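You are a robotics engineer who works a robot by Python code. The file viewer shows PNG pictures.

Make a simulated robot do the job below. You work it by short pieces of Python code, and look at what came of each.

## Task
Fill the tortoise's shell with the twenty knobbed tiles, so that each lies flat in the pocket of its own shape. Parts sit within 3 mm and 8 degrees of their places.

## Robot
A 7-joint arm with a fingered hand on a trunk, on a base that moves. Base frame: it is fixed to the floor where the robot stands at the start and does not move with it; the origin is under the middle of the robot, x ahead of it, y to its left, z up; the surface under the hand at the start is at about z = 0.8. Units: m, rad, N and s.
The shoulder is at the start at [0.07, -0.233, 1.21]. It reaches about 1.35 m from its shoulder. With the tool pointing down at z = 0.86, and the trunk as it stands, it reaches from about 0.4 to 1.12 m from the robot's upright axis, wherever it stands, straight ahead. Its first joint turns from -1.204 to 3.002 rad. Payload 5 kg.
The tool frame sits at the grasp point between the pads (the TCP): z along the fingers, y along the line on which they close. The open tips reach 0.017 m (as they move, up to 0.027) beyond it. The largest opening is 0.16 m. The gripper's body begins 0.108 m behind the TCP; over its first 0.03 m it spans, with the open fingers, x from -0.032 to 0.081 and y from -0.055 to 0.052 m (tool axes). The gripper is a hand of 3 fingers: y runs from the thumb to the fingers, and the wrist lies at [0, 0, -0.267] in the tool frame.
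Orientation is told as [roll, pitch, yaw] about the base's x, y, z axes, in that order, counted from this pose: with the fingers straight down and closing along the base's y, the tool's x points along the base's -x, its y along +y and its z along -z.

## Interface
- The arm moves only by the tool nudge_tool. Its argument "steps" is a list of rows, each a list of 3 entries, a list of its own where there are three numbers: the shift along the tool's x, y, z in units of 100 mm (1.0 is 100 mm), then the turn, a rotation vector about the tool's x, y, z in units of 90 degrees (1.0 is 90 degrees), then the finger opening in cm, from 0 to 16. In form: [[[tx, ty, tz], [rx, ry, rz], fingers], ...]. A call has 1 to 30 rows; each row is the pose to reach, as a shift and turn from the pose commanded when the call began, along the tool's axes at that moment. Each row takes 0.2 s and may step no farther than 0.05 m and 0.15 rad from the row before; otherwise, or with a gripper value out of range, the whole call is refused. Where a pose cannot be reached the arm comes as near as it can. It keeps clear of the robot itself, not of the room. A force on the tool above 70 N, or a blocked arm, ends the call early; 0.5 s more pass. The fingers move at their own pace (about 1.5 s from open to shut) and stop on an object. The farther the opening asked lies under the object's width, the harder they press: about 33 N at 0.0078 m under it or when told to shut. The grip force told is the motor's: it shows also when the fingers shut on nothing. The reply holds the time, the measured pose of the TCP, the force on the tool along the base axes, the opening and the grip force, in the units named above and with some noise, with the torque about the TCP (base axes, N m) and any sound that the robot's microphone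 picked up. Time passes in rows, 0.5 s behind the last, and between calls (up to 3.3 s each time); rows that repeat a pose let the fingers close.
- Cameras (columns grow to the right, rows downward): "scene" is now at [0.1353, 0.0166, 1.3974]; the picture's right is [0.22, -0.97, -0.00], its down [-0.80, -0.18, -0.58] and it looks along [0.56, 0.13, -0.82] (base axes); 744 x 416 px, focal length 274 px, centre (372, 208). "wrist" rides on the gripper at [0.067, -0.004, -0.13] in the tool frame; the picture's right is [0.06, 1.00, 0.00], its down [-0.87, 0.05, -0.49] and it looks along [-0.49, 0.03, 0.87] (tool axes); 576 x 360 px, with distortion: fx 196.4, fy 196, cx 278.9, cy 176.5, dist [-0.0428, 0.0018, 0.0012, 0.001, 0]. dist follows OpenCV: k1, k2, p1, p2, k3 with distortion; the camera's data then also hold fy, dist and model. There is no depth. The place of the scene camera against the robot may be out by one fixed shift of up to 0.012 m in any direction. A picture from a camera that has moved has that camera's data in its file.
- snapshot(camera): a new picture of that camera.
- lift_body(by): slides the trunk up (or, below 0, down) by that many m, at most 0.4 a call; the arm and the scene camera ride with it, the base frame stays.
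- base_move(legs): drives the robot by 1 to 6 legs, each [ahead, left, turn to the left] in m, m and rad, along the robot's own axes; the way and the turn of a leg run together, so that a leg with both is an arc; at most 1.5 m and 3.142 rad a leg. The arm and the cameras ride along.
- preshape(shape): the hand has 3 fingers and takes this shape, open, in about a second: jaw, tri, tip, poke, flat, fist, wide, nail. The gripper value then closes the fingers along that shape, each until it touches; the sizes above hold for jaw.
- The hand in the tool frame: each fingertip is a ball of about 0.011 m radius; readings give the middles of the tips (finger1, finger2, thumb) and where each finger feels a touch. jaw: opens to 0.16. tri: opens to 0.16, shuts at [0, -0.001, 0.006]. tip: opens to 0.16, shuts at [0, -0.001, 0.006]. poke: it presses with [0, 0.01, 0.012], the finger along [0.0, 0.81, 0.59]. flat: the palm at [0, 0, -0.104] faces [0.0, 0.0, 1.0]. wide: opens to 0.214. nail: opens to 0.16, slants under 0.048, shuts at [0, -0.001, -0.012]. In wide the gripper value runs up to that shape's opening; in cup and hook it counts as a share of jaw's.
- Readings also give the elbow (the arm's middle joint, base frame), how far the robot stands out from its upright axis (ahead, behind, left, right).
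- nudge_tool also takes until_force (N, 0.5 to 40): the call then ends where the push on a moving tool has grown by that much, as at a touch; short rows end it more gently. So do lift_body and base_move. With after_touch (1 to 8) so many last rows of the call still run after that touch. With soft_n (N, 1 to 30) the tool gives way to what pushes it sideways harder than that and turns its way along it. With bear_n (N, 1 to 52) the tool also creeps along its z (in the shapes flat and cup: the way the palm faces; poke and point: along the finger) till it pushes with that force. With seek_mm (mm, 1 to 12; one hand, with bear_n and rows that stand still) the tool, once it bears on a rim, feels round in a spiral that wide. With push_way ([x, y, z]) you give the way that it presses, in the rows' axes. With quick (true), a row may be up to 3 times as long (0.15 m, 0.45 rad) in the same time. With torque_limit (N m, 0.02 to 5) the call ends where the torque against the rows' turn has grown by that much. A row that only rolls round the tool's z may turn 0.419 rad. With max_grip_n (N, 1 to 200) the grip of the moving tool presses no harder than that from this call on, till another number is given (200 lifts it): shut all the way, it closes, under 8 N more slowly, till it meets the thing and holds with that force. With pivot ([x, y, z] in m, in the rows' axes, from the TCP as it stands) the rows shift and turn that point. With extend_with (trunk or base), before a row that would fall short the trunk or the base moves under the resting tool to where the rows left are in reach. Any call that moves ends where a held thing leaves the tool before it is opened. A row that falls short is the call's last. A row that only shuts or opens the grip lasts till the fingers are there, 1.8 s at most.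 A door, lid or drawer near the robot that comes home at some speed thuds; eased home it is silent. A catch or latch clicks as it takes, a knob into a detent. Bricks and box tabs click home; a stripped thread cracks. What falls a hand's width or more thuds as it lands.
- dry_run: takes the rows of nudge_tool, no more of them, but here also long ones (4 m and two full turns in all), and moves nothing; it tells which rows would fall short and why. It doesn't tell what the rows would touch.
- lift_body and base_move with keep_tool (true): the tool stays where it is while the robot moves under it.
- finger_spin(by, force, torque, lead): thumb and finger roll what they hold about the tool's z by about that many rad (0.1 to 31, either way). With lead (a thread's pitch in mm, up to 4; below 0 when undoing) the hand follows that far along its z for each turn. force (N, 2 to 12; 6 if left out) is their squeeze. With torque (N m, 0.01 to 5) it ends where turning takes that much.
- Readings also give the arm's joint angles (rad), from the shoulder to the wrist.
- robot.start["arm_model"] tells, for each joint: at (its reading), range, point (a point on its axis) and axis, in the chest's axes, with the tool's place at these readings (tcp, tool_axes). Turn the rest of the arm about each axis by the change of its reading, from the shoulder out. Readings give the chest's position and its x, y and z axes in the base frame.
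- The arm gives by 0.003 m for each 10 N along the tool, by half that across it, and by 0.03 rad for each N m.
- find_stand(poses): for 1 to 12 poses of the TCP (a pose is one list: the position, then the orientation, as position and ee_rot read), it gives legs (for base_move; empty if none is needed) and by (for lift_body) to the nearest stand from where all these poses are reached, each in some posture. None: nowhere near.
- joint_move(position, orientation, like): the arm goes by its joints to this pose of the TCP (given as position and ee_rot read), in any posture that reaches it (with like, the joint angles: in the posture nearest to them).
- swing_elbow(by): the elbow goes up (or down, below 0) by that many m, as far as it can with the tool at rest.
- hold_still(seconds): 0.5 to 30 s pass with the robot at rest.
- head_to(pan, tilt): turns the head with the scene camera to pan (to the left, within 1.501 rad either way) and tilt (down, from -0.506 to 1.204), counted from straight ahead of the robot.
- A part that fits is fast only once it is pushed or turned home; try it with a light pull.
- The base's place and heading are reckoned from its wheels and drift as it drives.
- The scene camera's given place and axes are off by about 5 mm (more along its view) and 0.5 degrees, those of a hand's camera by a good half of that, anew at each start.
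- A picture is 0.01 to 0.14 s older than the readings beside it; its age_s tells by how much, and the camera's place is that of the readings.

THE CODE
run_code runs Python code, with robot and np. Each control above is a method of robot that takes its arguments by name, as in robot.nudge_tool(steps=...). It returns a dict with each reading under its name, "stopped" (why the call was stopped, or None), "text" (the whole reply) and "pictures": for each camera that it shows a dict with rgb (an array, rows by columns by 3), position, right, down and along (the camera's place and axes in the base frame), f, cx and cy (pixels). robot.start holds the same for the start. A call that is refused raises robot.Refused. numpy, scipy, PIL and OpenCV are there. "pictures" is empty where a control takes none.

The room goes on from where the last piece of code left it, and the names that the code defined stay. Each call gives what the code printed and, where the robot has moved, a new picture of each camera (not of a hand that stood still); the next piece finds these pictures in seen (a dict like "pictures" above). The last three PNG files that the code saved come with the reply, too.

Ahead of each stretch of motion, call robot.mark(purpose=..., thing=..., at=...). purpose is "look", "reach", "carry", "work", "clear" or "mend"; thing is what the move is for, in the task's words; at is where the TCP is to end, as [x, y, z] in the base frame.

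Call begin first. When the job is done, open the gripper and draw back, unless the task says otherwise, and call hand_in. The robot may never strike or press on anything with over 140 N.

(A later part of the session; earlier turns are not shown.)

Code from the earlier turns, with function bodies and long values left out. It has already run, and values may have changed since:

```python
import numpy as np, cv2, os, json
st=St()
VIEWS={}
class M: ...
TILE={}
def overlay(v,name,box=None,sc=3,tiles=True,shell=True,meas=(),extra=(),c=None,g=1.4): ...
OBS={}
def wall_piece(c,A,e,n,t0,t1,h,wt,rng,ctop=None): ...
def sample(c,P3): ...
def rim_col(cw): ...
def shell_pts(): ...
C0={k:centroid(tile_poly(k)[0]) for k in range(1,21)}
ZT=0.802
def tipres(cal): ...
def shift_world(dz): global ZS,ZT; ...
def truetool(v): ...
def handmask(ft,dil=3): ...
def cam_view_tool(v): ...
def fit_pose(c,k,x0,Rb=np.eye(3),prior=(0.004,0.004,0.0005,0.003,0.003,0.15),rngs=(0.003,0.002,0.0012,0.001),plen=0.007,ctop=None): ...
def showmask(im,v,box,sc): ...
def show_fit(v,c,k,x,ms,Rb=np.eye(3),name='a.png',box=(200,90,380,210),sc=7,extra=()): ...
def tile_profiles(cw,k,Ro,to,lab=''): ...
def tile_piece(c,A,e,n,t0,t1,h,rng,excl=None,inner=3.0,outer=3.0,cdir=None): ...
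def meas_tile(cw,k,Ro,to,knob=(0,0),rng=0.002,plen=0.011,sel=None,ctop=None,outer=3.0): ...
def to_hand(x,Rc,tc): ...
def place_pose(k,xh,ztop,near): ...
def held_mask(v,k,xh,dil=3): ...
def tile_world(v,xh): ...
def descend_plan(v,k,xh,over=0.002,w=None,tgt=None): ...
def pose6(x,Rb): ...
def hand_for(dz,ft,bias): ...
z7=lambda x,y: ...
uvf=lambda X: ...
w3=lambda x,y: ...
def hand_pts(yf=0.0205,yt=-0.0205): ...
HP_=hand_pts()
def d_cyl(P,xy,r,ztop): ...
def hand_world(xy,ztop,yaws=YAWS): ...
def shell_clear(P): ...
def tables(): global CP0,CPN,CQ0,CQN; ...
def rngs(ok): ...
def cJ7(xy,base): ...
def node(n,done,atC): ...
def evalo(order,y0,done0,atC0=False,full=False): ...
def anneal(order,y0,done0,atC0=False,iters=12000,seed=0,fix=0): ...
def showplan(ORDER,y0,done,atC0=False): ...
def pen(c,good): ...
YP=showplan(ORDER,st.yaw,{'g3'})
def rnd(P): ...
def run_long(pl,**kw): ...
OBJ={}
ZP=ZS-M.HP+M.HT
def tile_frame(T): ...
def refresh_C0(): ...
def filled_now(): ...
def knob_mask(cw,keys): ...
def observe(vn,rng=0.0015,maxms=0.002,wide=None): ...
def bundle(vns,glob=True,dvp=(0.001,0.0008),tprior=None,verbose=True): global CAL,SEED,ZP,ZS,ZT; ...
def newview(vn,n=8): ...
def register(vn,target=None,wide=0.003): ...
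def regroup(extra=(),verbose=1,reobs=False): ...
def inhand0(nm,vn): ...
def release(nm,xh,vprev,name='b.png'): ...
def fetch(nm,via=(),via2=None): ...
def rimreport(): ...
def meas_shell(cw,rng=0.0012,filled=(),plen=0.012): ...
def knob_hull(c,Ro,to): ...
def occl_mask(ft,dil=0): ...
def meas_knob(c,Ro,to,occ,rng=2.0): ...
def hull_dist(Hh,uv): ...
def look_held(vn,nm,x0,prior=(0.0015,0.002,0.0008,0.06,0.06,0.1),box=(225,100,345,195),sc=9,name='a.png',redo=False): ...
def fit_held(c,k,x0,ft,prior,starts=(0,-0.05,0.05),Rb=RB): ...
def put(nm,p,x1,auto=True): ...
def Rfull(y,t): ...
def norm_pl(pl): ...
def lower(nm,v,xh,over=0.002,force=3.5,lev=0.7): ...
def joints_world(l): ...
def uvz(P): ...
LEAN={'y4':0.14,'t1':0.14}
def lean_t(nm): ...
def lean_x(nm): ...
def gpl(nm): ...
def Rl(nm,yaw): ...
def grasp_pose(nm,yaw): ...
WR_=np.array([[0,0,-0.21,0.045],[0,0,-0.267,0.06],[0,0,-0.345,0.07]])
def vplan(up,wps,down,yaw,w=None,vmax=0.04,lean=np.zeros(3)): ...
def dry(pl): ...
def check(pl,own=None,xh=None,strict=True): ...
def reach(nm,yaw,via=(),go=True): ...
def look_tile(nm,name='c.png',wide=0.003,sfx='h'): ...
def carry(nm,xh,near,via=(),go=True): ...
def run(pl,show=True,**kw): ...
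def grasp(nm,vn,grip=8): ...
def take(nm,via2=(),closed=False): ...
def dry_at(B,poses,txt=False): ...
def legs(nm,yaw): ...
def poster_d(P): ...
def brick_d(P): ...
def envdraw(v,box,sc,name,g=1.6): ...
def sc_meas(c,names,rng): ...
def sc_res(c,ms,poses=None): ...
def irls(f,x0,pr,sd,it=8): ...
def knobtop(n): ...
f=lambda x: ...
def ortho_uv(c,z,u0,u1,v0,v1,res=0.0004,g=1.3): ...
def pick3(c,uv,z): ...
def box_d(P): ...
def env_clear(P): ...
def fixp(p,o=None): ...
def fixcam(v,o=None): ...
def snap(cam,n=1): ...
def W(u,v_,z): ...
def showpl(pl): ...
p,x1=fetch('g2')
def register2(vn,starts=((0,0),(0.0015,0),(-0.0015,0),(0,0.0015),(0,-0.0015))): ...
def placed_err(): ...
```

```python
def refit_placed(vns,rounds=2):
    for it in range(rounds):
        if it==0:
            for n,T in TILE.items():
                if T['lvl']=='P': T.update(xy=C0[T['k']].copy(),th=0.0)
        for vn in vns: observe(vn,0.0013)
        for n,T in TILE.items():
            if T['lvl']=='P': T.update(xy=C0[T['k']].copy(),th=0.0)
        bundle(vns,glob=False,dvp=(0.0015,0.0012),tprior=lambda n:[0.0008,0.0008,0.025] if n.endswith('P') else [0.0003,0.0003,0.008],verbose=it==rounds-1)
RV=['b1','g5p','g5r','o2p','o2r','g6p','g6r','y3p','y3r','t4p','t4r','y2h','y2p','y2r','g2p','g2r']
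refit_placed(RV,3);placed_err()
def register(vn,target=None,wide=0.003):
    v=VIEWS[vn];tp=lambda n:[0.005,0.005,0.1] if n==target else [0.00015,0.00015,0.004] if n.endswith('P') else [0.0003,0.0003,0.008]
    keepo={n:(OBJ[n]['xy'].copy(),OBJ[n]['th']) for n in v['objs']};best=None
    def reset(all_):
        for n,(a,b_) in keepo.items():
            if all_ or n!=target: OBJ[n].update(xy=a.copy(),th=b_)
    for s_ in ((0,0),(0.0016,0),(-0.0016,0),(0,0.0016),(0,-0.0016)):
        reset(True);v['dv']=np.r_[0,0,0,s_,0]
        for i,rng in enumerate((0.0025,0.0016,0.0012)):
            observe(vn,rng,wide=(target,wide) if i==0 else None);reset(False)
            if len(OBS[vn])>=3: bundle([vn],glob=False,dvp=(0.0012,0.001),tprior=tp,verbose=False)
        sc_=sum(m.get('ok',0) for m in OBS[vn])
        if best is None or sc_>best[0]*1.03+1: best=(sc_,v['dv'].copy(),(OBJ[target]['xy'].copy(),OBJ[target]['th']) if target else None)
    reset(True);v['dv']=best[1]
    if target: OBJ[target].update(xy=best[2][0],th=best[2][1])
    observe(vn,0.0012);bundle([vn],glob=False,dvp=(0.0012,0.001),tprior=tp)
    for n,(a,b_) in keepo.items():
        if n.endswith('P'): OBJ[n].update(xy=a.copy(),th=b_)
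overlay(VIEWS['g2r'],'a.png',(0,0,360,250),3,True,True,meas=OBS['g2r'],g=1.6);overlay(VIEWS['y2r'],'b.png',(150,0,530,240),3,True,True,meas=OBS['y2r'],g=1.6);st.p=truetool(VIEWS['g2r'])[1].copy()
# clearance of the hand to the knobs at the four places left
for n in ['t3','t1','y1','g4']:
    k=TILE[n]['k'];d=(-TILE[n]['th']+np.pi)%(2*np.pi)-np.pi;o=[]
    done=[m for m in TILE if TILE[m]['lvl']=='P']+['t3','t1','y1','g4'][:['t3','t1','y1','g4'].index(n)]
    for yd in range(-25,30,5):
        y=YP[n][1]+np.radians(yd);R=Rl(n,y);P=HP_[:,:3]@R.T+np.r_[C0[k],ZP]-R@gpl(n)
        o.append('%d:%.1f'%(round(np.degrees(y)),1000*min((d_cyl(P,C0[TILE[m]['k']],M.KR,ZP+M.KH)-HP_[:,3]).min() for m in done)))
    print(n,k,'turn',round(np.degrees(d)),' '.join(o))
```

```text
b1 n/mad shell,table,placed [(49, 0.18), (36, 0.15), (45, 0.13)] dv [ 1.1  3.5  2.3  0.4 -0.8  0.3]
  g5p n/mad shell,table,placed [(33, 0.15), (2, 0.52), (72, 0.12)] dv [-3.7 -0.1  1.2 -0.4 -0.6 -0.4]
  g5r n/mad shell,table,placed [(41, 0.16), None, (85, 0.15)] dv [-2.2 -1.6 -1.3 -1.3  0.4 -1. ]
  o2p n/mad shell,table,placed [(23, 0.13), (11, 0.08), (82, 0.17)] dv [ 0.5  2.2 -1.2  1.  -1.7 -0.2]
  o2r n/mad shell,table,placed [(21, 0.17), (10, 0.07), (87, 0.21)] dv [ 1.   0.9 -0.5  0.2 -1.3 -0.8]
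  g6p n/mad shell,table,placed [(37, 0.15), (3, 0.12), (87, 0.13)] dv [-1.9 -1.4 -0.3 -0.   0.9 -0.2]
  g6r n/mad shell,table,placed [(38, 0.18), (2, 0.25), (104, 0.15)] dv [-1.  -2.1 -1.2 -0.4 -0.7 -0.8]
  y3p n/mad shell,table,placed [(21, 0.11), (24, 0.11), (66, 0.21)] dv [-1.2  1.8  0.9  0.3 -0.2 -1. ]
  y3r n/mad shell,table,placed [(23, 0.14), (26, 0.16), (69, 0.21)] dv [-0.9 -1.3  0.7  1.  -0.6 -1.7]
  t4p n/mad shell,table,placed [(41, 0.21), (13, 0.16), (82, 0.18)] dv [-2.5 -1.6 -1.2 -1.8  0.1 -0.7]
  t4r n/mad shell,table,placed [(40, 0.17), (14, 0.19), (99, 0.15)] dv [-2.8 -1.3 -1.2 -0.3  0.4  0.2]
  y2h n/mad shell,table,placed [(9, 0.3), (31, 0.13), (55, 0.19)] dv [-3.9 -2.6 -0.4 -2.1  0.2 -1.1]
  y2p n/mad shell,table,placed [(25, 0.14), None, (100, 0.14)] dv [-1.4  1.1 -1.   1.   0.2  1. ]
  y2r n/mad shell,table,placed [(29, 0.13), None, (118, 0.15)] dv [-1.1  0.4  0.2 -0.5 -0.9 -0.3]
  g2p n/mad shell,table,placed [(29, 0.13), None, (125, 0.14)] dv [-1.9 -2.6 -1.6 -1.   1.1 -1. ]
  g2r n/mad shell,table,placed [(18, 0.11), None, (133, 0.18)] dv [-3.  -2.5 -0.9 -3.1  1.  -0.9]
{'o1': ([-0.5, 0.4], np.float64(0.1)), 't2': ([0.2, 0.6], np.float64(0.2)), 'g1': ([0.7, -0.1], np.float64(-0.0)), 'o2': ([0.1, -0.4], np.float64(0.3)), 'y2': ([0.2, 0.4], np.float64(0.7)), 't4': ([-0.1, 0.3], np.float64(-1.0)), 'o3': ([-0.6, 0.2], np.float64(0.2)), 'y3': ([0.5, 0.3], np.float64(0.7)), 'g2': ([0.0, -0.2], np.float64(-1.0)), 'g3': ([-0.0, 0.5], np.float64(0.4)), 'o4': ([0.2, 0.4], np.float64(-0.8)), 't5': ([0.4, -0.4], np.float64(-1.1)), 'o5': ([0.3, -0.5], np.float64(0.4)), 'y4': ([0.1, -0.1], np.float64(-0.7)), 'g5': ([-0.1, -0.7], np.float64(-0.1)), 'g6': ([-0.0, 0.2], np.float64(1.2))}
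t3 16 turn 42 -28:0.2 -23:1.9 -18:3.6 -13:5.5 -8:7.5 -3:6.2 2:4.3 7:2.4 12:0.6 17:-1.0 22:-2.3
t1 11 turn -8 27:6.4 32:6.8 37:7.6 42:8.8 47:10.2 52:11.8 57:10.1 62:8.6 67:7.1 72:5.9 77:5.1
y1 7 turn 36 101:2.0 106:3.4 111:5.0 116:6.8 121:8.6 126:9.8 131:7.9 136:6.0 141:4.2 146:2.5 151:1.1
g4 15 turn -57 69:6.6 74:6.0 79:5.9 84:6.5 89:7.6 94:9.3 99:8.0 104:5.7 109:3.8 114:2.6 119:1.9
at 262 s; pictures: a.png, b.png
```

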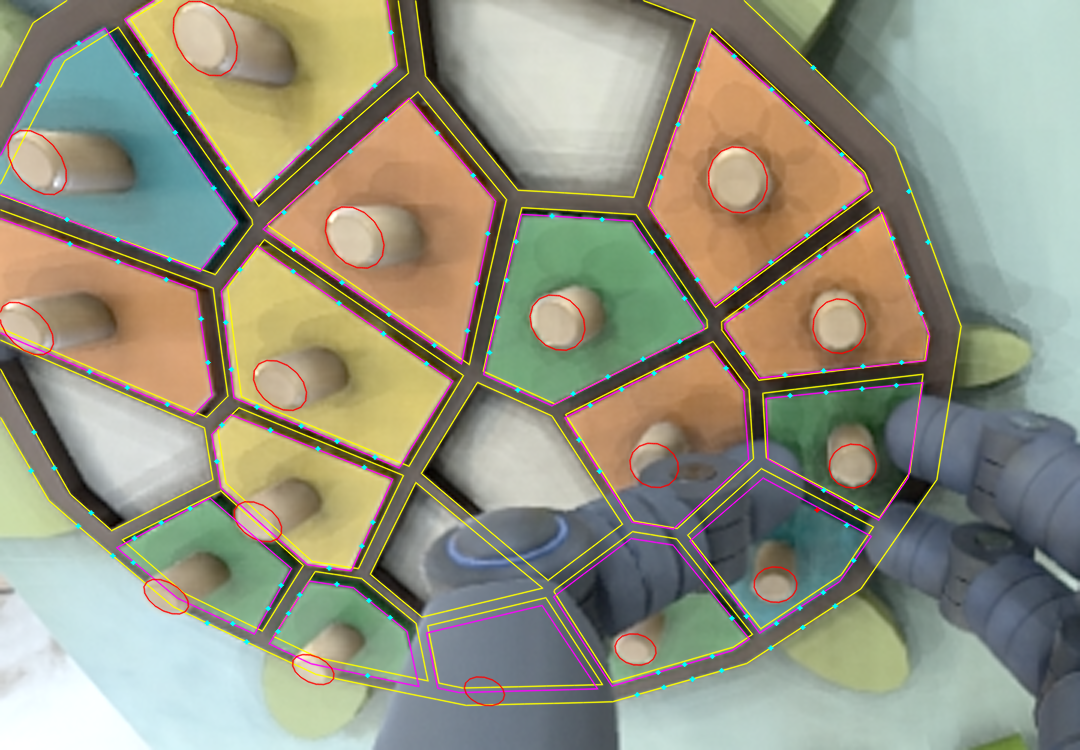

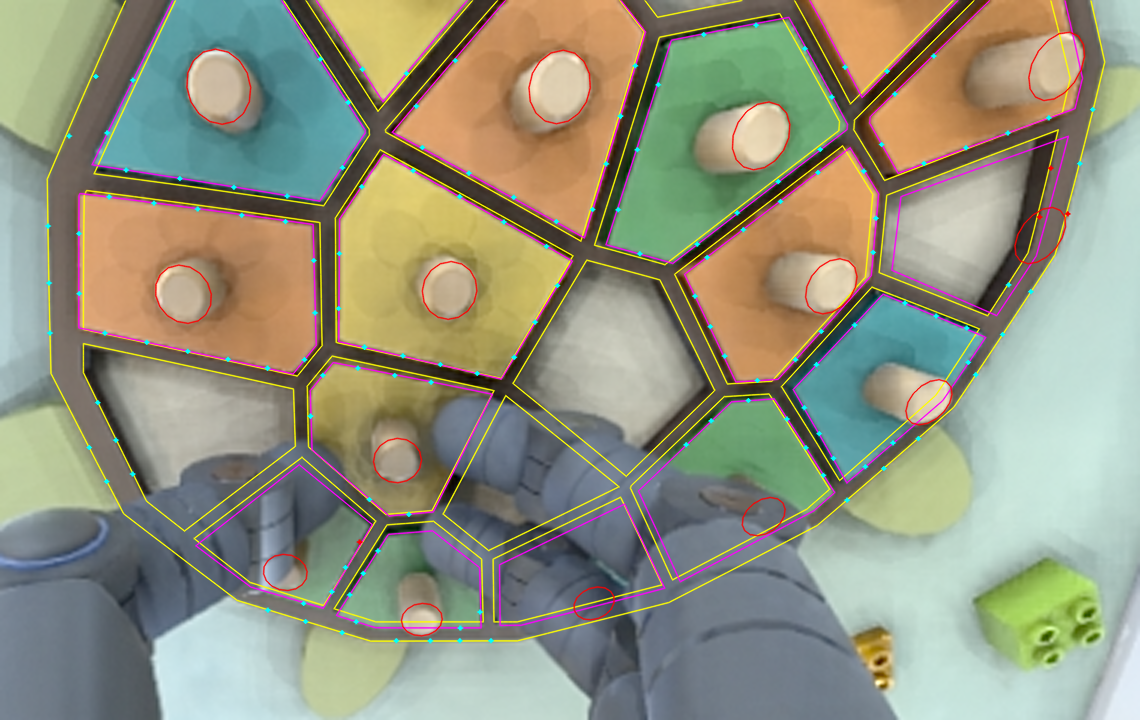

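```python
YP['t3']=(np.radians(-44),np.radians(-2));YP['t1']=(np.radians(62),np.radians(54));YP['y1']=(np.radians(93),np.radians(129));YP['g4']=(np.radians(156),np.radians(99))
p,x1=fetch('t3')
```

```text
clearance: room 53.4 mm at row 0, wrist 71.0 at 0, knobs 7.8 mm at (0, 'o1')
ok | t 264.5 [0.6459, -0.0975, 0.8554] [-0.005, 0.001, -0.77] F [-0.3, -1.2, -0.6] w 0.019 grip 0.0 q [1.918, 0.654, -2.082, 1.817, -1.225, 0.194, 1.895] 
  t3h n/mad shell,table,placed [(3, 0.11), (33, 0.08), (51, 0.23)] dv [-2.4 -1.1 -1.1 -0.9  0.8  0.6]
way to the grasp [ -0.8  -0.3 -27.4] tool-cmd [ 0.8 -0.   1.4] n 8 edges 4 rms 0.08 z sd 0.16
grasp shift [ -0.8  -0.3 -26.6]
ok | t 266.7 [0.6435, -0.0985, 0.8282] [-0.005, 0.003, -0.77] F [0.3, 0.4, 0.1] w 0.0034 grip 7.8 q [1.89, 0.653, -2.1, 1.812, -1.196, 0.168, 1.894] 
[[0.0153, 0.0123, 0.0073], [-0.0139, 0.0086, 0.0057], [0.0006, -0.0153, 0.0057]] [[0.0116, 0.0043, 0.007], None, [0.0053, -0.0059, 0.0045]]
grip 8.0 [0.44, -0.45, 0.58] [[0.0153, 0.0123, 0.0073], [-0.0143, 0.0051, 0.004], [-0.0001, -0.0139, 0.0046]] [[0.0124, 0.0046, 0.0072], None, [0.0042, -0.0042, 0.0051]]
gripped [7.6, 0.3, 20.2, -0.4, 0.1, 9.2] turned 6.9
clearance: room 154.2 mm at row 1, wrist 154.2 at 0, knobs 8.1 mm at (11, 't2')
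ok | t 270.0 [0.7813, -0.276, 0.8527] [-0.003, 0.006, -0.196] F [-0.7, 0.9, -0.5] w 0.0017 grip 7.7 q [1.916, 0.66, -2.227, 1.356, -1.201, 0.353, 0.869] 
[[0.0145, 0.0127, 0.0073], [-0.0143, 0.0051, 0.004], [-0.0001, -0.0139, 0.0046]] [[0.0128, 0.0055, 0.0069], None, [0.0041, -0.0052, 0.006]]
  t3p n/mad shell,table,placed [(21, 0.07), None, (111, 0.15)] dv [-1.8 -0.3 -0.1 -0.1  1.1  0.9]
hand [8.4, 1.1, 20.1, -4.4, -2.3, 11.0] +- [0.3, 0.4, 0.5, 1.9, 1.8, 0.6] edge pts 8 / 8 edges 2 knob pts 18 / 18
underside err mm [-0.21 -1.96] above floor 9.9 deg -0.26 tilt deg [-0.9  4.9] tool-cmd [-0.3 -0.7 -1.2]
at 270 s; pictures: scene, wrist, c.png, a.png
```

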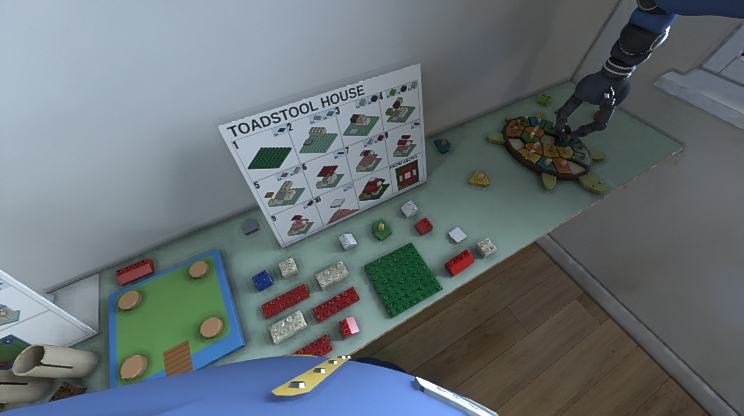

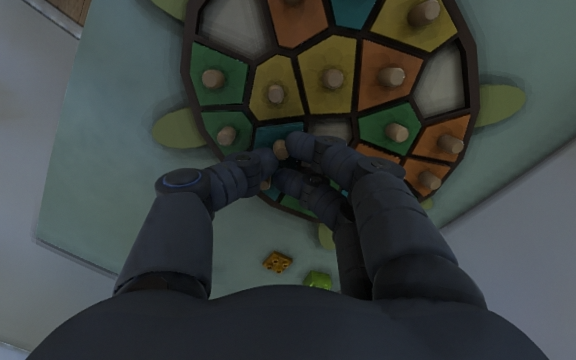

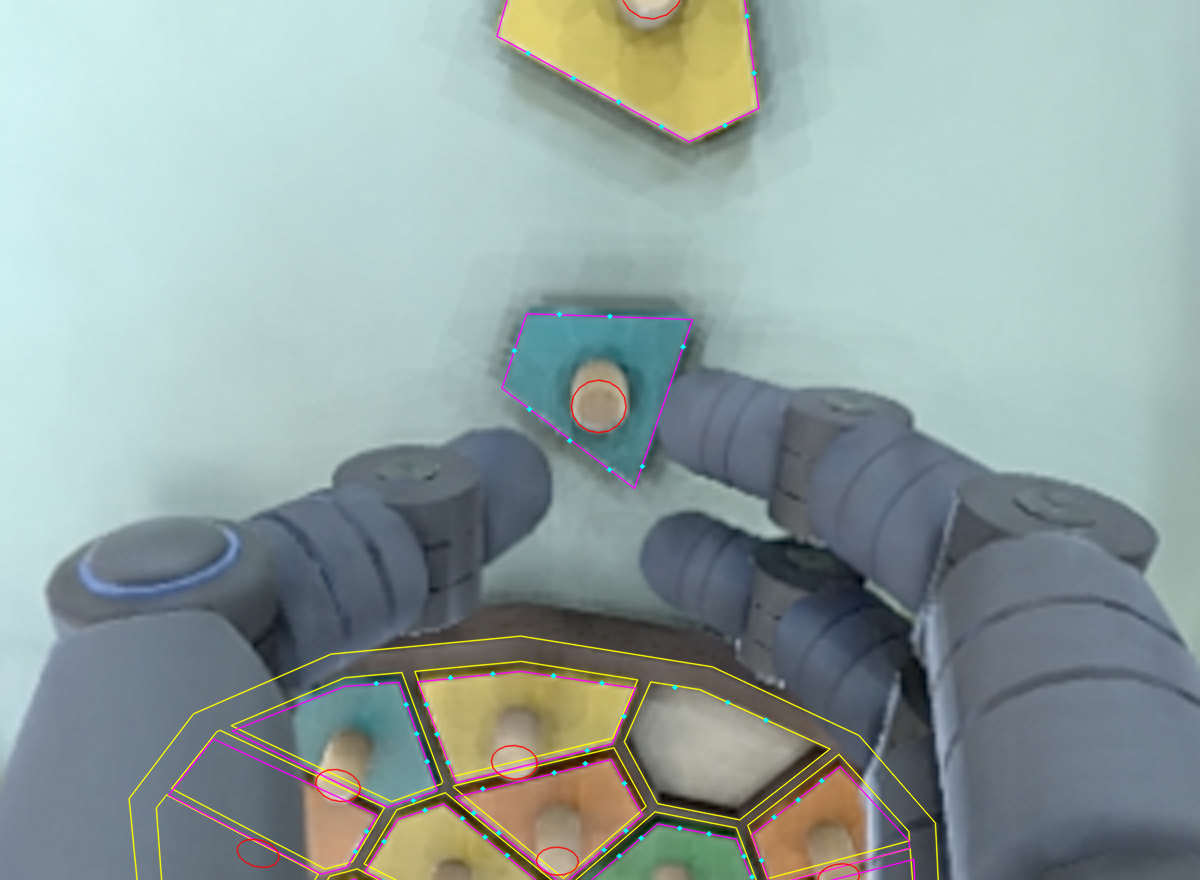

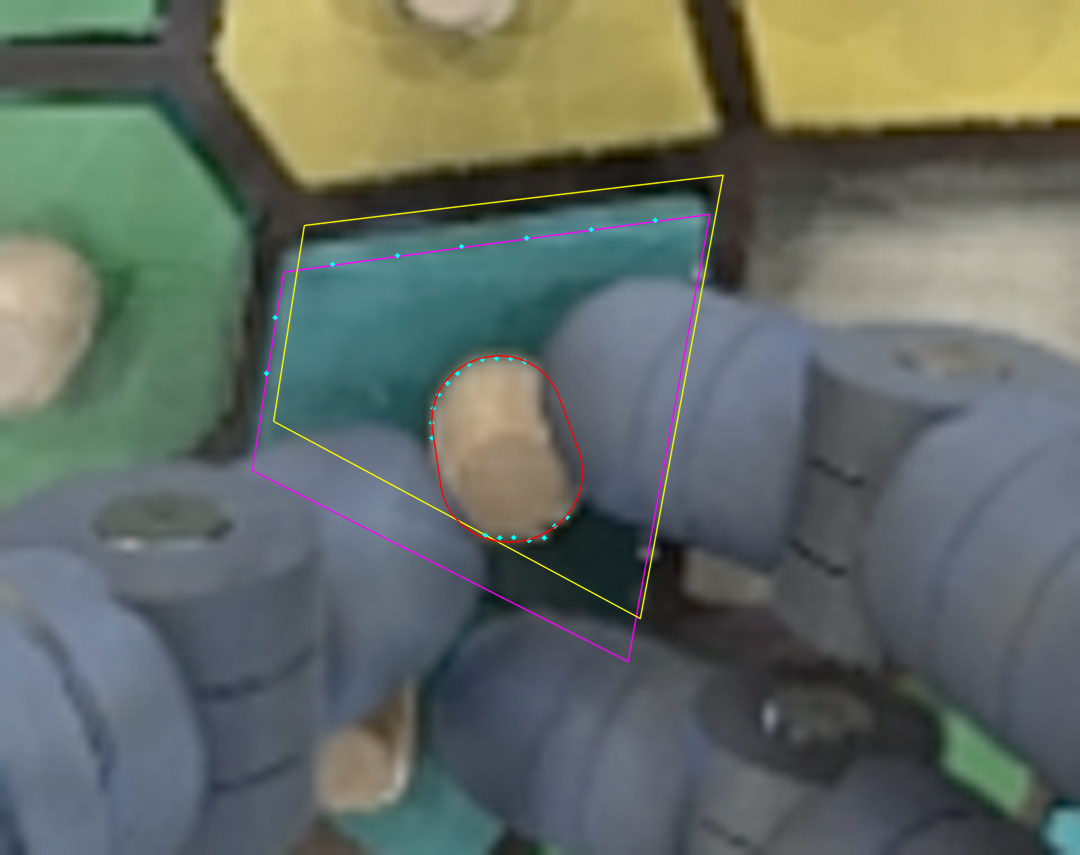

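```python
ok,q,x3=put('t3',p,x1)
```

```text
stopped in row 10: the force on the tool | t 273.2 [0.7822, -0.2752, 0.8434] [0.053, 0.03, -0.188] F [-0.2, 0.0, -0.1] w 0.0017 grip 7.0 q [1.892, 0.675, -2.211, 1.332, -1.182, 0.393, 0.836] 
expected z 0.842 [[0.0124, 0.0053, 0.0075], None, [0.0047, -0.0059, 0.0064]]
  t3d n/mad shell,table,placed [(23, 0.06), None, (112, 0.14)] dv [-0.4  0.8  0.2 -0.4 -0.6 -0.8]
hand [8.7, 1.3, 20.2, -6.1, -4.6, 11.1] +- [0.3, 0.3, 0.6, 1.7, 1.6, 0.6] edge pts 8 / 8 edges 2 knob pts 19 / 19
underside err mm [ 0.73 -0.6 ] above floor -0.0 deg 0.25 tilt deg [-2.2  3.6] tool-cmd [-0.4 -1.3 -1.4]
corners above floor mm [ 0.4  1.5  0.4 -1.9]
ok | t 274.7 [0.7828, -0.2749, 0.8434] [0.05, 0.029, -0.186] F [0.0, 0.1, 1.5] w 0.0218 grip 0.1 q [1.892, 0.675, -2.211, 1.332, -1.182, 0.393, 0.836] 
[[0.0148, 0.0196, 0.0057], [-0.0142, 0.0184, 0.0062], [0.0001, -0.024, 0.0051]] [None, None, [-0.0067, -0.0268, 0.0186]]
  t3r n/mad shell,table,placed [(25, 0.08), None, (109, 0.15)] dv [-1.8  1.4  1.2 -1.5  0.3 -0.2]
placed: err mm [ 0.2 -0.1 -0.5] tilt,turn deg [-0.8  0.5 -0.8] n 10
at 275 s; pictures: scene, wrist, a.png, b.png
```

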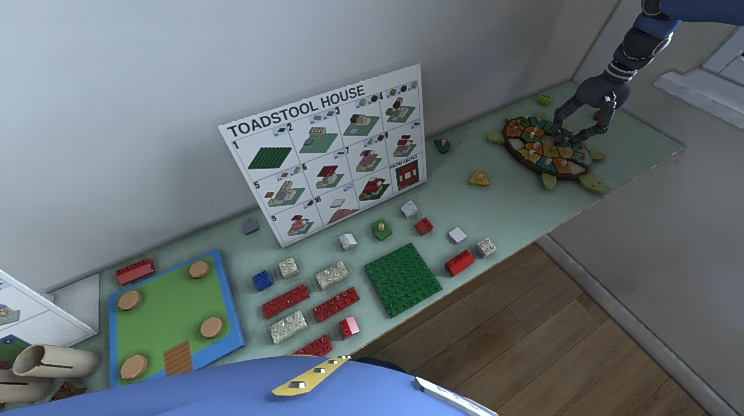

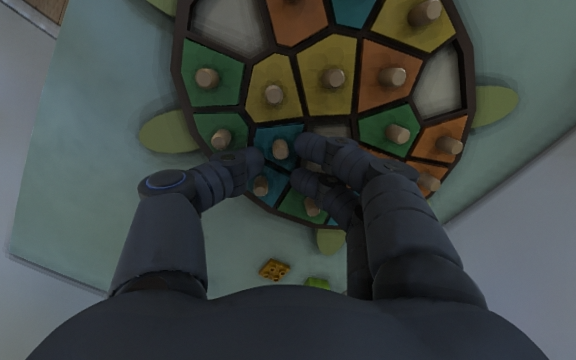

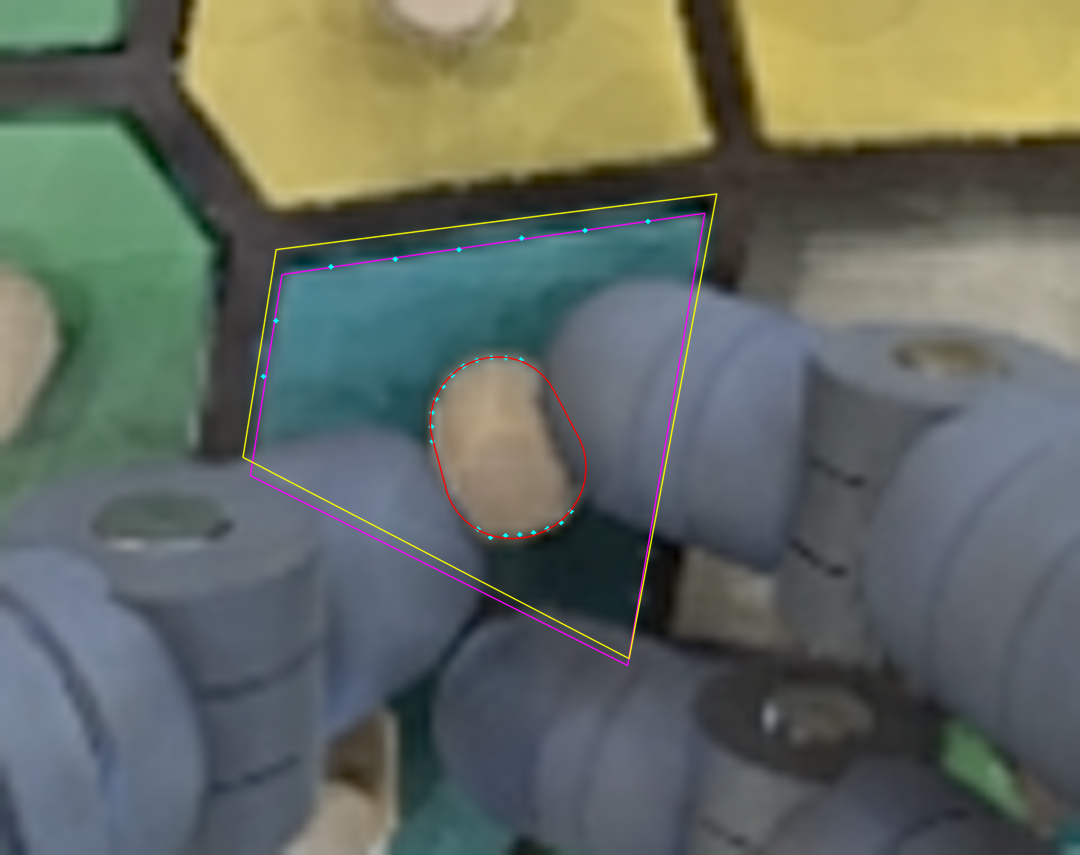

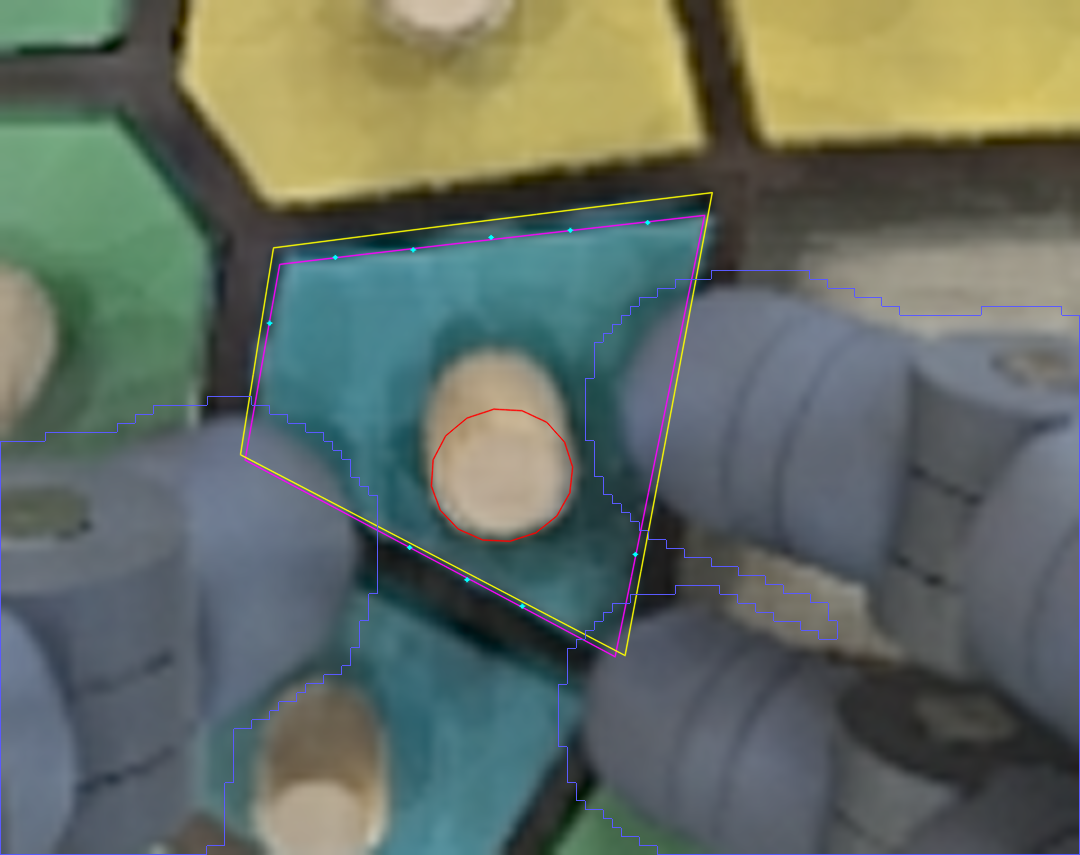

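```python
for lam in (0.14,0.16,0.18):
    LEAN['t1']=lam;y=YP['t1'][0];R=Rl('t1',y);G=grasp_pose('t1',y);print(lam,uvz(G),uvz(WR_[:,:3]@R.T+G)[:,1],((env_clear(HP_[:,:3]@R.T+G)-HP_[:,3]).min()*1000).round(1),'lowest tip above tile',((HP_[:,:3]@R.T+G)[:,2]-HP_[:,3]).min().round(4)-ZT)
LEAN['t1']=0.17
pl=reach('t1',YP['t1'][0],go=False);showpl(pl)
```

```text
0.14 [[0.409 0.576 0.829]] [0.555 0.55  0.542] 29.4 lowest tip above tile 0.002400344867488302
0.16 [[0.409 0.576 0.829]] [0.552 0.546 0.538] 30.2 lowest tip above tile 0.002400344867488302
0.18 [[0.409 0.575 0.829]] [0.55  0.542 0.533] 31.0 lowest tip above tile 0.002300344867488313
clearance: room 30.6 mm at row 14, wrist 30.7 at 14, knobs 6.7 mm at (0, 't2')
[0.729 0.395 0.853] -11 poster 397 things 428 wrist 182
[0.726 0.397 0.874] -10 poster 395 things 433 wrist 180
[0.698 0.412 0.89 ] -4 poster 364 things 411 wrist 167
[0.664 0.432 0.889] 3 poster 324 things 382 wrist 150
[0.631 0.451 0.888] 10 poster 286 things 355 wrist 135
[0.599 0.468 0.888] 18 poster 252 things 332 wrist 122
[0.569 0.485 0.887] 26 poster 220 things 312 wrist 109
[0.538 0.503 0.887] 33 poster 190 things 295 wrist 95
[0.507 0.52  0.887] 41 poster 159 things 271 wrist 81
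[0.473 0.539 0.886] 49 poster 125 things 246 wrist 65
[0.439 0.559 0.885] 56 poster 92 things 224 wrist 47
[0.415 0.572 0.877] 60 poster 74 things 208 wrist 34
[0.41  0.575 0.865] 62 poster 71 things 201 wrist 31
[0.409 0.575 0.858] 62 poster 72 things 199 wrist 31
[0.409 0.575 0.855] 62 poster 72 things 198 wrist 31
at 275 s; pictures: scene, wrist
```

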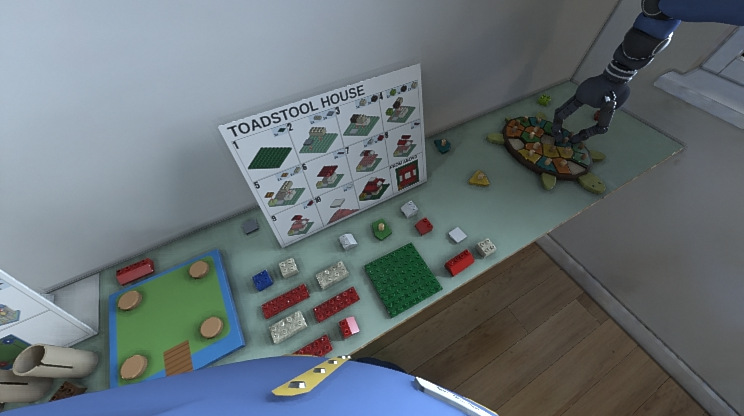

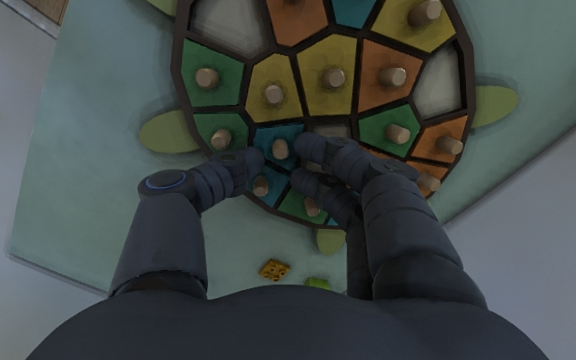

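```python
LEAN['t1']=0.16
r=reach('t1',YP['t1'][0]);print(uvz(joints_world(r)[1][3:6]))
if look_tile('t1') and not any('leant' in k for k in r): p,x1=take('t1')
```

```text
clearance: room 30.2 mm at row 14, wrist 28.3 at 14, knobs 6.7 mm at (0, 't2')
ok | t 278.2 [0.7011, 0.0831, 0.8542] [0.075, -0.139, 1.074] F [0.8, 0.6, -0.6] w 0.0191 grip 0.0 q [1.92, 0.405, -2.131, 1.655, -0.974, 0.33, 0.192] 
[[0.524 0.14  1.373]
 [0.42  0.52  1.21 ]
 [0.436 0.545 1.12 ]]
  t1h n/mad shell,table,placed [None, (10, 0.04), None] dv [ 0.2 -0.1 -0.   0.1  0.8 -1. ]
way to the grasp [ -1.1  -0.2 -24.8] tool-cmd [ 1.5  0.7 -1.3] n 10 edges 6 rms 0.04 z sd 0.7
grasp shift [ -1.1  -0.2 -25.1]
ok | t 280.4 [0.7002, 0.0831, 0.8288] [0.074, -0.137, 1.074] F [0.3, 0.2, 3.0] w 0.0051 grip 8.0 q [1.901, 0.398, -2.152, 1.655, -0.946, 0.307, 0.197] 
[[0.0153, 0.0141, 0.0058], [-0.0145, 0.0094, 0.0044], [-0.0002, -0.0139, 0.004]] [[0.0137, 0.0082, 0.0117], None, [0.0053, -0.009, 0.0103]]
grip 7.6 [0.4, -0.07, 2.17] [[0.0156, 0.013, 0.005], [-0.0146, 0.0059, 0.0039], [-0.0002, -0.0134, 0.0042]] [[0.0136, 0.008, 0.0088], None, [0.0043, -0.0061, 0.0074]]
gripped [7.0, 2.1, 20.2, -4.2, 7.9, -51.2] turned 2.9
clearance: room 29.6 mm at row 0, wrist 27.7 at 0, knobs 13.8 mm at (11, 'o2')
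ok | t 283.6 [0.7478, -0.1357, 0.8551] [0.078, -0.134, 0.851] F [-0.1, -0.7, -0.5] w 0.0036 grip 7.7 q [1.93, 0.654, -2.183, 1.566, -1.038, 0.349, 0.068] 
[[0.0156, 0.013, 0.005], [-0.0146, 0.0059, 0.0039], [-0.0002, -0.0134, 0.0042]] [[0.0098, 0.0065, 0.0062], None, [0.004, -0.0047, 0.0056]]
  t1p n/mad shell,table,placed [(16, 0.1), (12, 0.07), (92, 0.11)] dv [-2.2 -1.5 -0.6 -1.2  0.1 -0.9]
hand [7.4, 2.9, 19.8, -6.4, 6.0, -51.3] +- [0.2, 0.2, 0.5, 1.2, 1.4, 0.6] edge pts 12 / 12 edges 5 knob pts 19 / 19
underside err mm [-0.76 -0.91] above floor 11.8 deg -2.38 tilt deg [-2.4  0. ] tool-cmd [-1.3 -1.2  0.4]
at 284 s; pictures: scene, wrist, c.png, a.png
```

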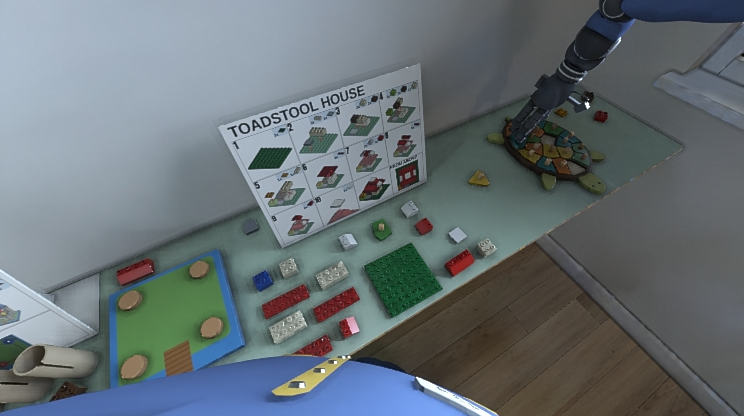

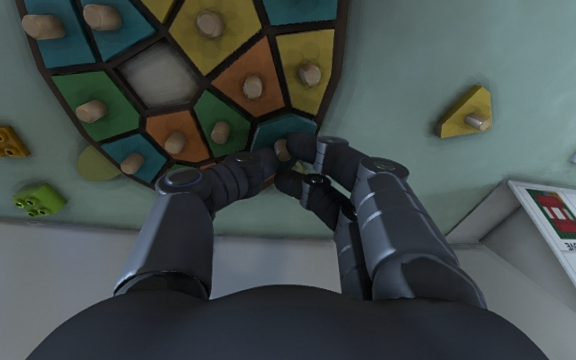

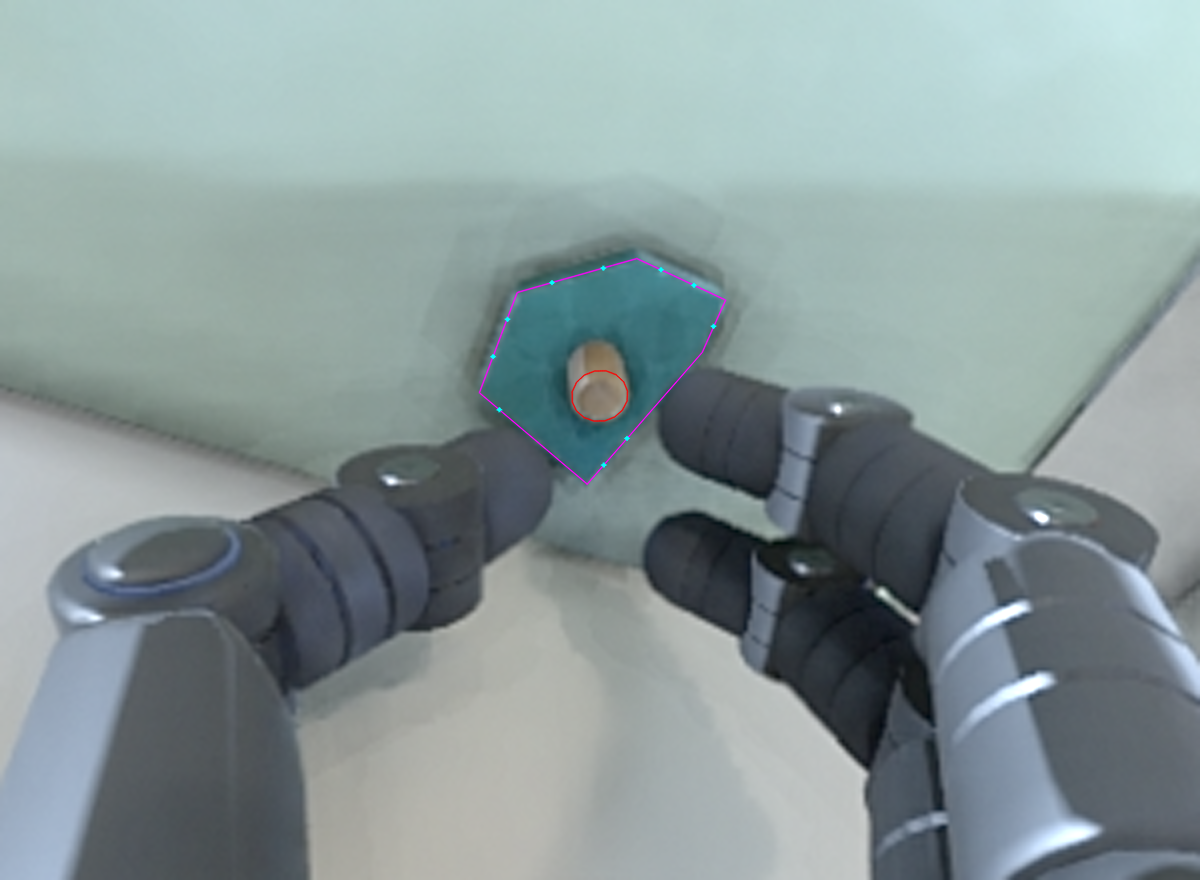

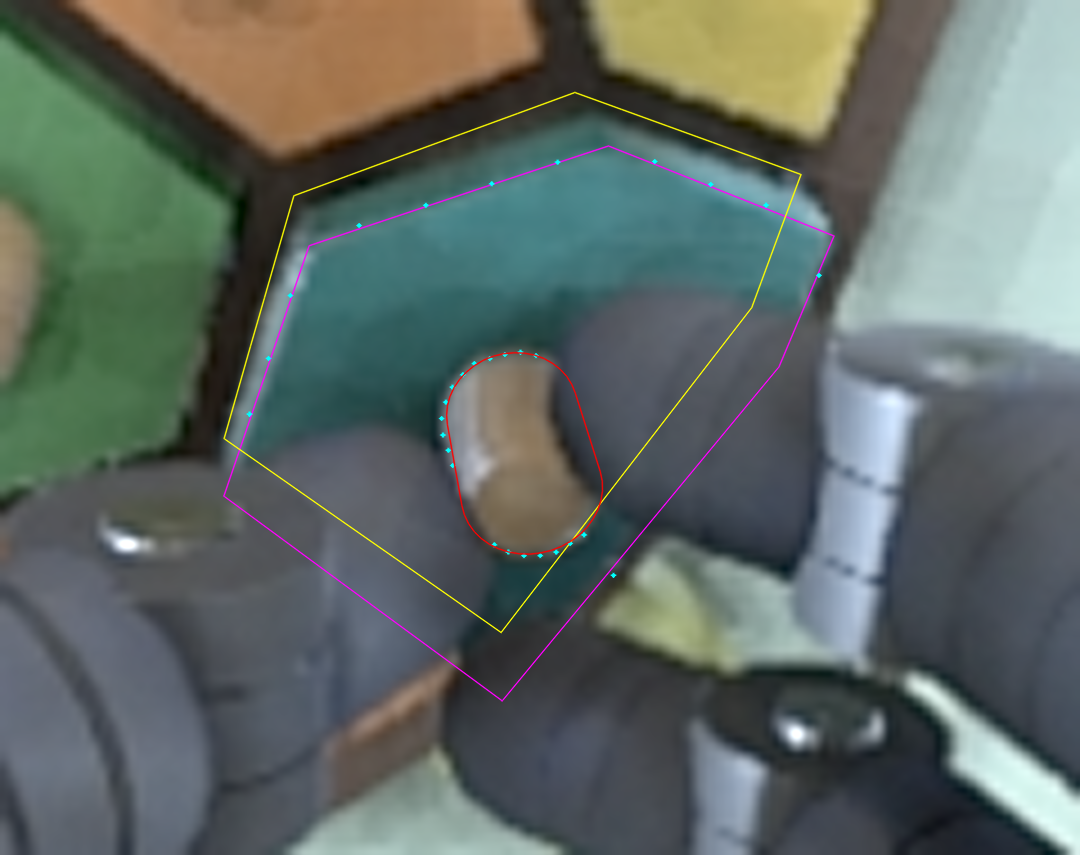

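```python
ok,q,x3=put('t1',p,x1)
```

```text
stopped in row 10: the force on the tool | t 286.7 [0.7509, -0.1349, 0.8424] [0.092, -0.12, 0.896] F [-0.1, -0.3, 2.5] w 0.0025 grip 8.5 q [1.915, 0.635, -2.192, 1.536, -1.04, 0.372, 0.014] 
expected z 0.8425 [[0.0112, 0.0072, 0.0068], None, [0.005, -0.0072, 0.0092]]
  t1d n/mad shell,table,placed [(19, 0.15), (11, 0.04), (91, 0.11)] dv [-2.5 -1.9  0.3 -1.3 -0.6 -2. ]
hand [7.1, 2.9, 19.9, -5.4, 6.8, -51.5] +- [0.2, 0.2, 0.5, 1.2, 1.3, 0.7] edge pts 12 / 12 edges 5 knob pts 18 / 18
underside err mm [0.58 0.15] above floor 0.2 deg 0.09 tilt deg [-0.1  0. ] tool-cmd [-0.1 -0.8  0.4]
corners above floor mm [0.2 0.2 0.2 0.2 0.2 0.2]
ok | t 288.2 [0.7514, -0.1349, 0.8423] [0.092, -0.12, 0.896] F [0.0, 0.1, 1.6] w 0.0201 grip 0.0 q [1.913, 0.635, -2.192, 1.534, -1.04, 0.372, 0.014] 
[[0.0148, 0.0199, 0.0074], [-0.0154, 0.0188, 0.006], [0.0002, -0.0232, 0.0052]] [None, None, [-0.006, -0.0258, 0.0188]]
  t1r n/mad shell,table,placed [(20, 0.1), (11, 0.08), (89, 0.11)] dv [-2.4 -1.9 -2.1 -0.3 -0.5 -1.1]
placed: err mm [-0.6  0.1  2. ] tilt,turn deg [-1.4  0.4  0.4] n 13
at 289 s; pictures: scene, wrist, a.png, b.png
```

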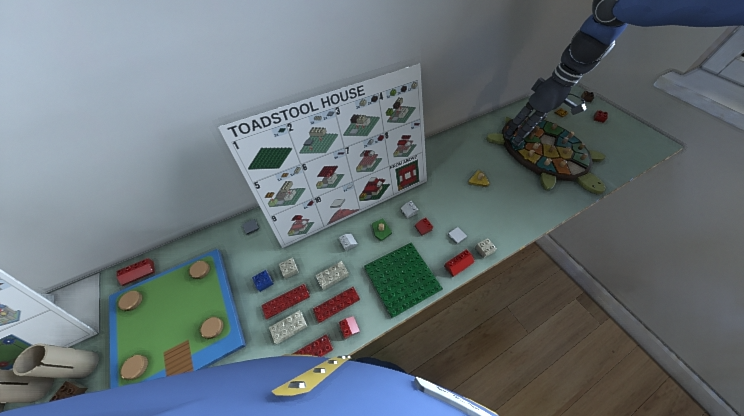

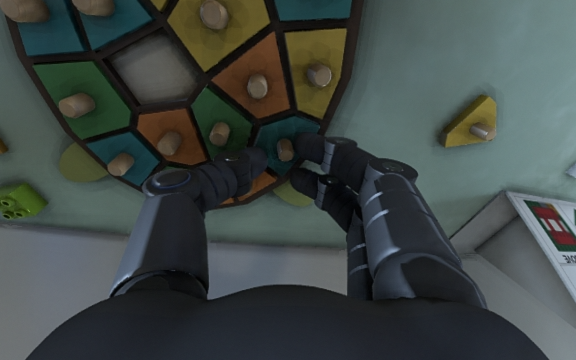

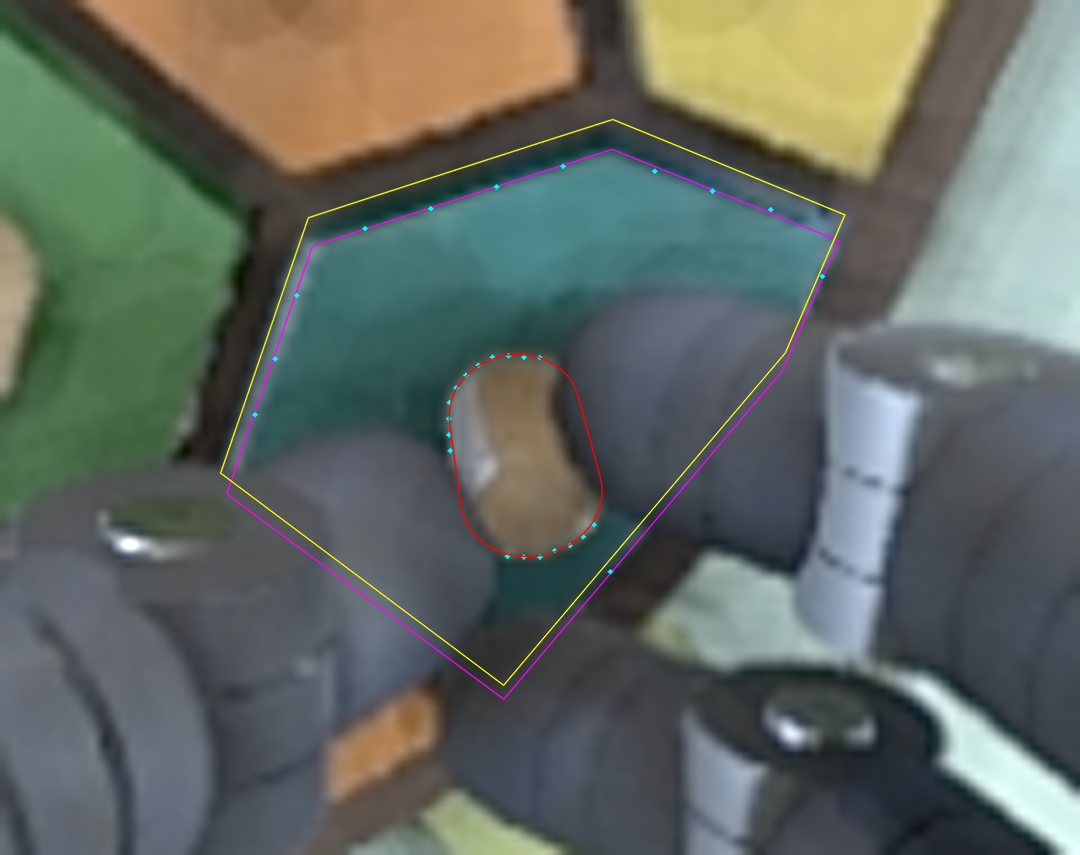

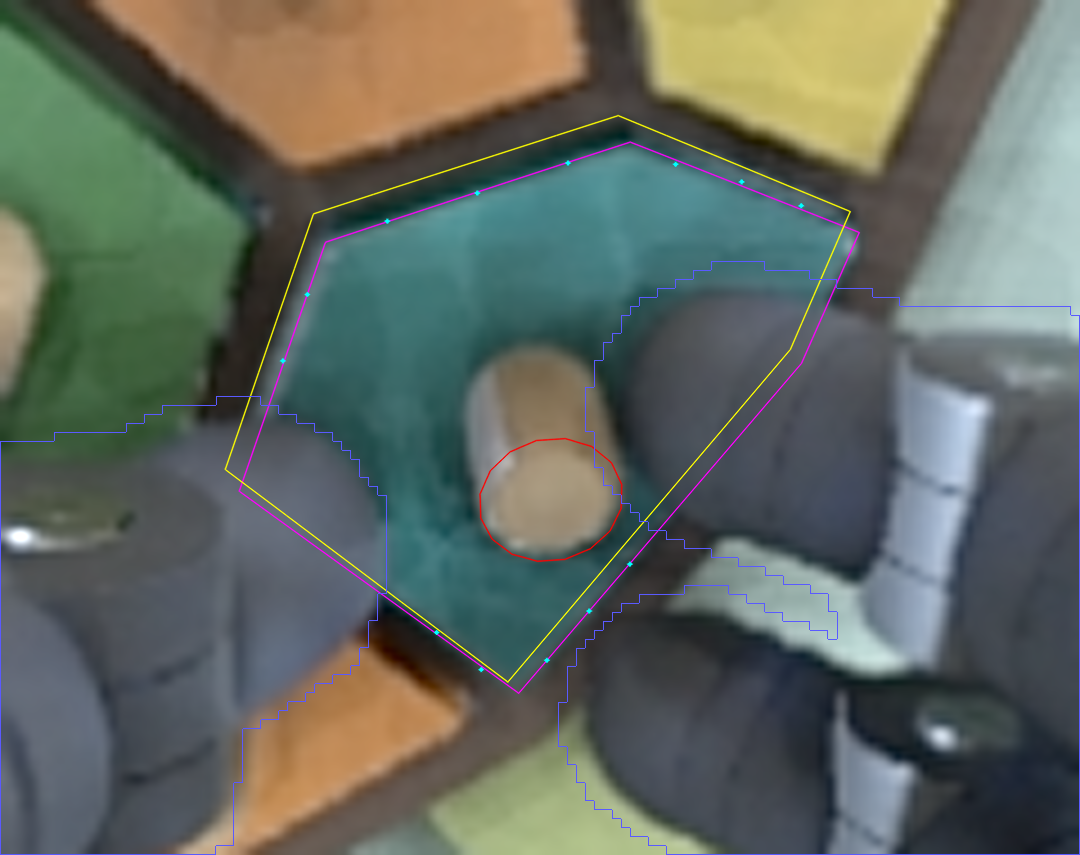

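```python
p,x1=fetch('y1')
```

```text
clearance: room 117.8 mm at row 10, wrist 135.4 at 3, knobs 10.9 mm at (0, 'o2')
ok | t 291.1 [0.5813, -0.0247, 0.8561] [0.006, 0.003, 1.623] F [1.2, 0.3, -0.1] w 0.017 grip 0.1 q [2.025, 0.541, -2.208, 1.977, -1.073, 0.208, -0.26] 
  y1h n/mad shell,table,placed [None, (10, 0.13), (3, 0.03)] dv [ 0.1  0.1  0.1 -0.3  0.4 -0.5]
way to the grasp [  0.3  -0.3 -28.1] tool-cmd [-1.3  0.8  2. ] n 10 edges 4 rms 0.22 z sd 0.37
grasp shift [  0.3  -0.3 -27. ]
ok | t 293.3 [0.5825, -0.0258, 0.8294] [0.006, 0.004, 1.624] F [0.8, 0.1, 2.1] w 0.0 grip 7.9 q [1.984, 0.538, -2.215, 1.967, -1.059, 0.171, -0.265] 
[[0.0153, 0.0133, 0.0063], [-0.0146, 0.0077, 0.0052], [-0.0006, -0.0135, 0.0055]] [[0.011, 0.0069, 0.0104], None, [0.004, -0.0061, 0.0068]]
grip 7.7 [0.01, 0.38, 1.4] [[0.0153, 0.0133, 0.0063], [-0.0152, 0.0058, 0.0038], [0.0006, -0.0123, 0.0043]] [[0.011, 0.0067, 0.0086], None, [0.0046, -0.0053, 0.0073]]
gripped [7.5, 1.9, 20.2, -0.2, -0.2, -128.2] turned 0.4
clearance: room 113.3 mm at row 0, wrist 141.2 at 0, knobs 11.1 mm at (12, 'o3')
ok | t 296.8 [0.676, -0.2865, 0.8528] [0.01, -0.002, 2.204] F [0.4, -0.3, 0.7] w 0.0 grip 7.7 q [2.005, 0.819, -2.255, 1.67, -1.197, 0.253, -1.408] 
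[[0.0154, 0.0141, 0.0073], [-0.0152, 0.0058, 0.0038], [0.0006, -0.0123, 0.0043]] [[0.0112, 0.007, 0.0074], None, [0.0041, -0.0047, 0.0074]]
  y1p n/mad shell,table,placed [(22, 0.11), None, (148, 0.13)] dv [-3.1 -1.4 -0.2  0.3 -0.5 -0. ]
hand [7.9, 1.8, 19.9, -0.2, -0.0, -126.8] +- [0.3, 0.3, 0.5, 1.1, 2.0, 0.4] edge pts 12 / 12 edges 4 knob pts 18 / 18
underside err mm [1.1  0.71] above floor 10.2 deg -0.48 tilt deg [0.4 0.3] tool-cmd [ 1.   0.5 -1.1]
at 297 s; pictures: scene, wrist, c.png, a.png
```

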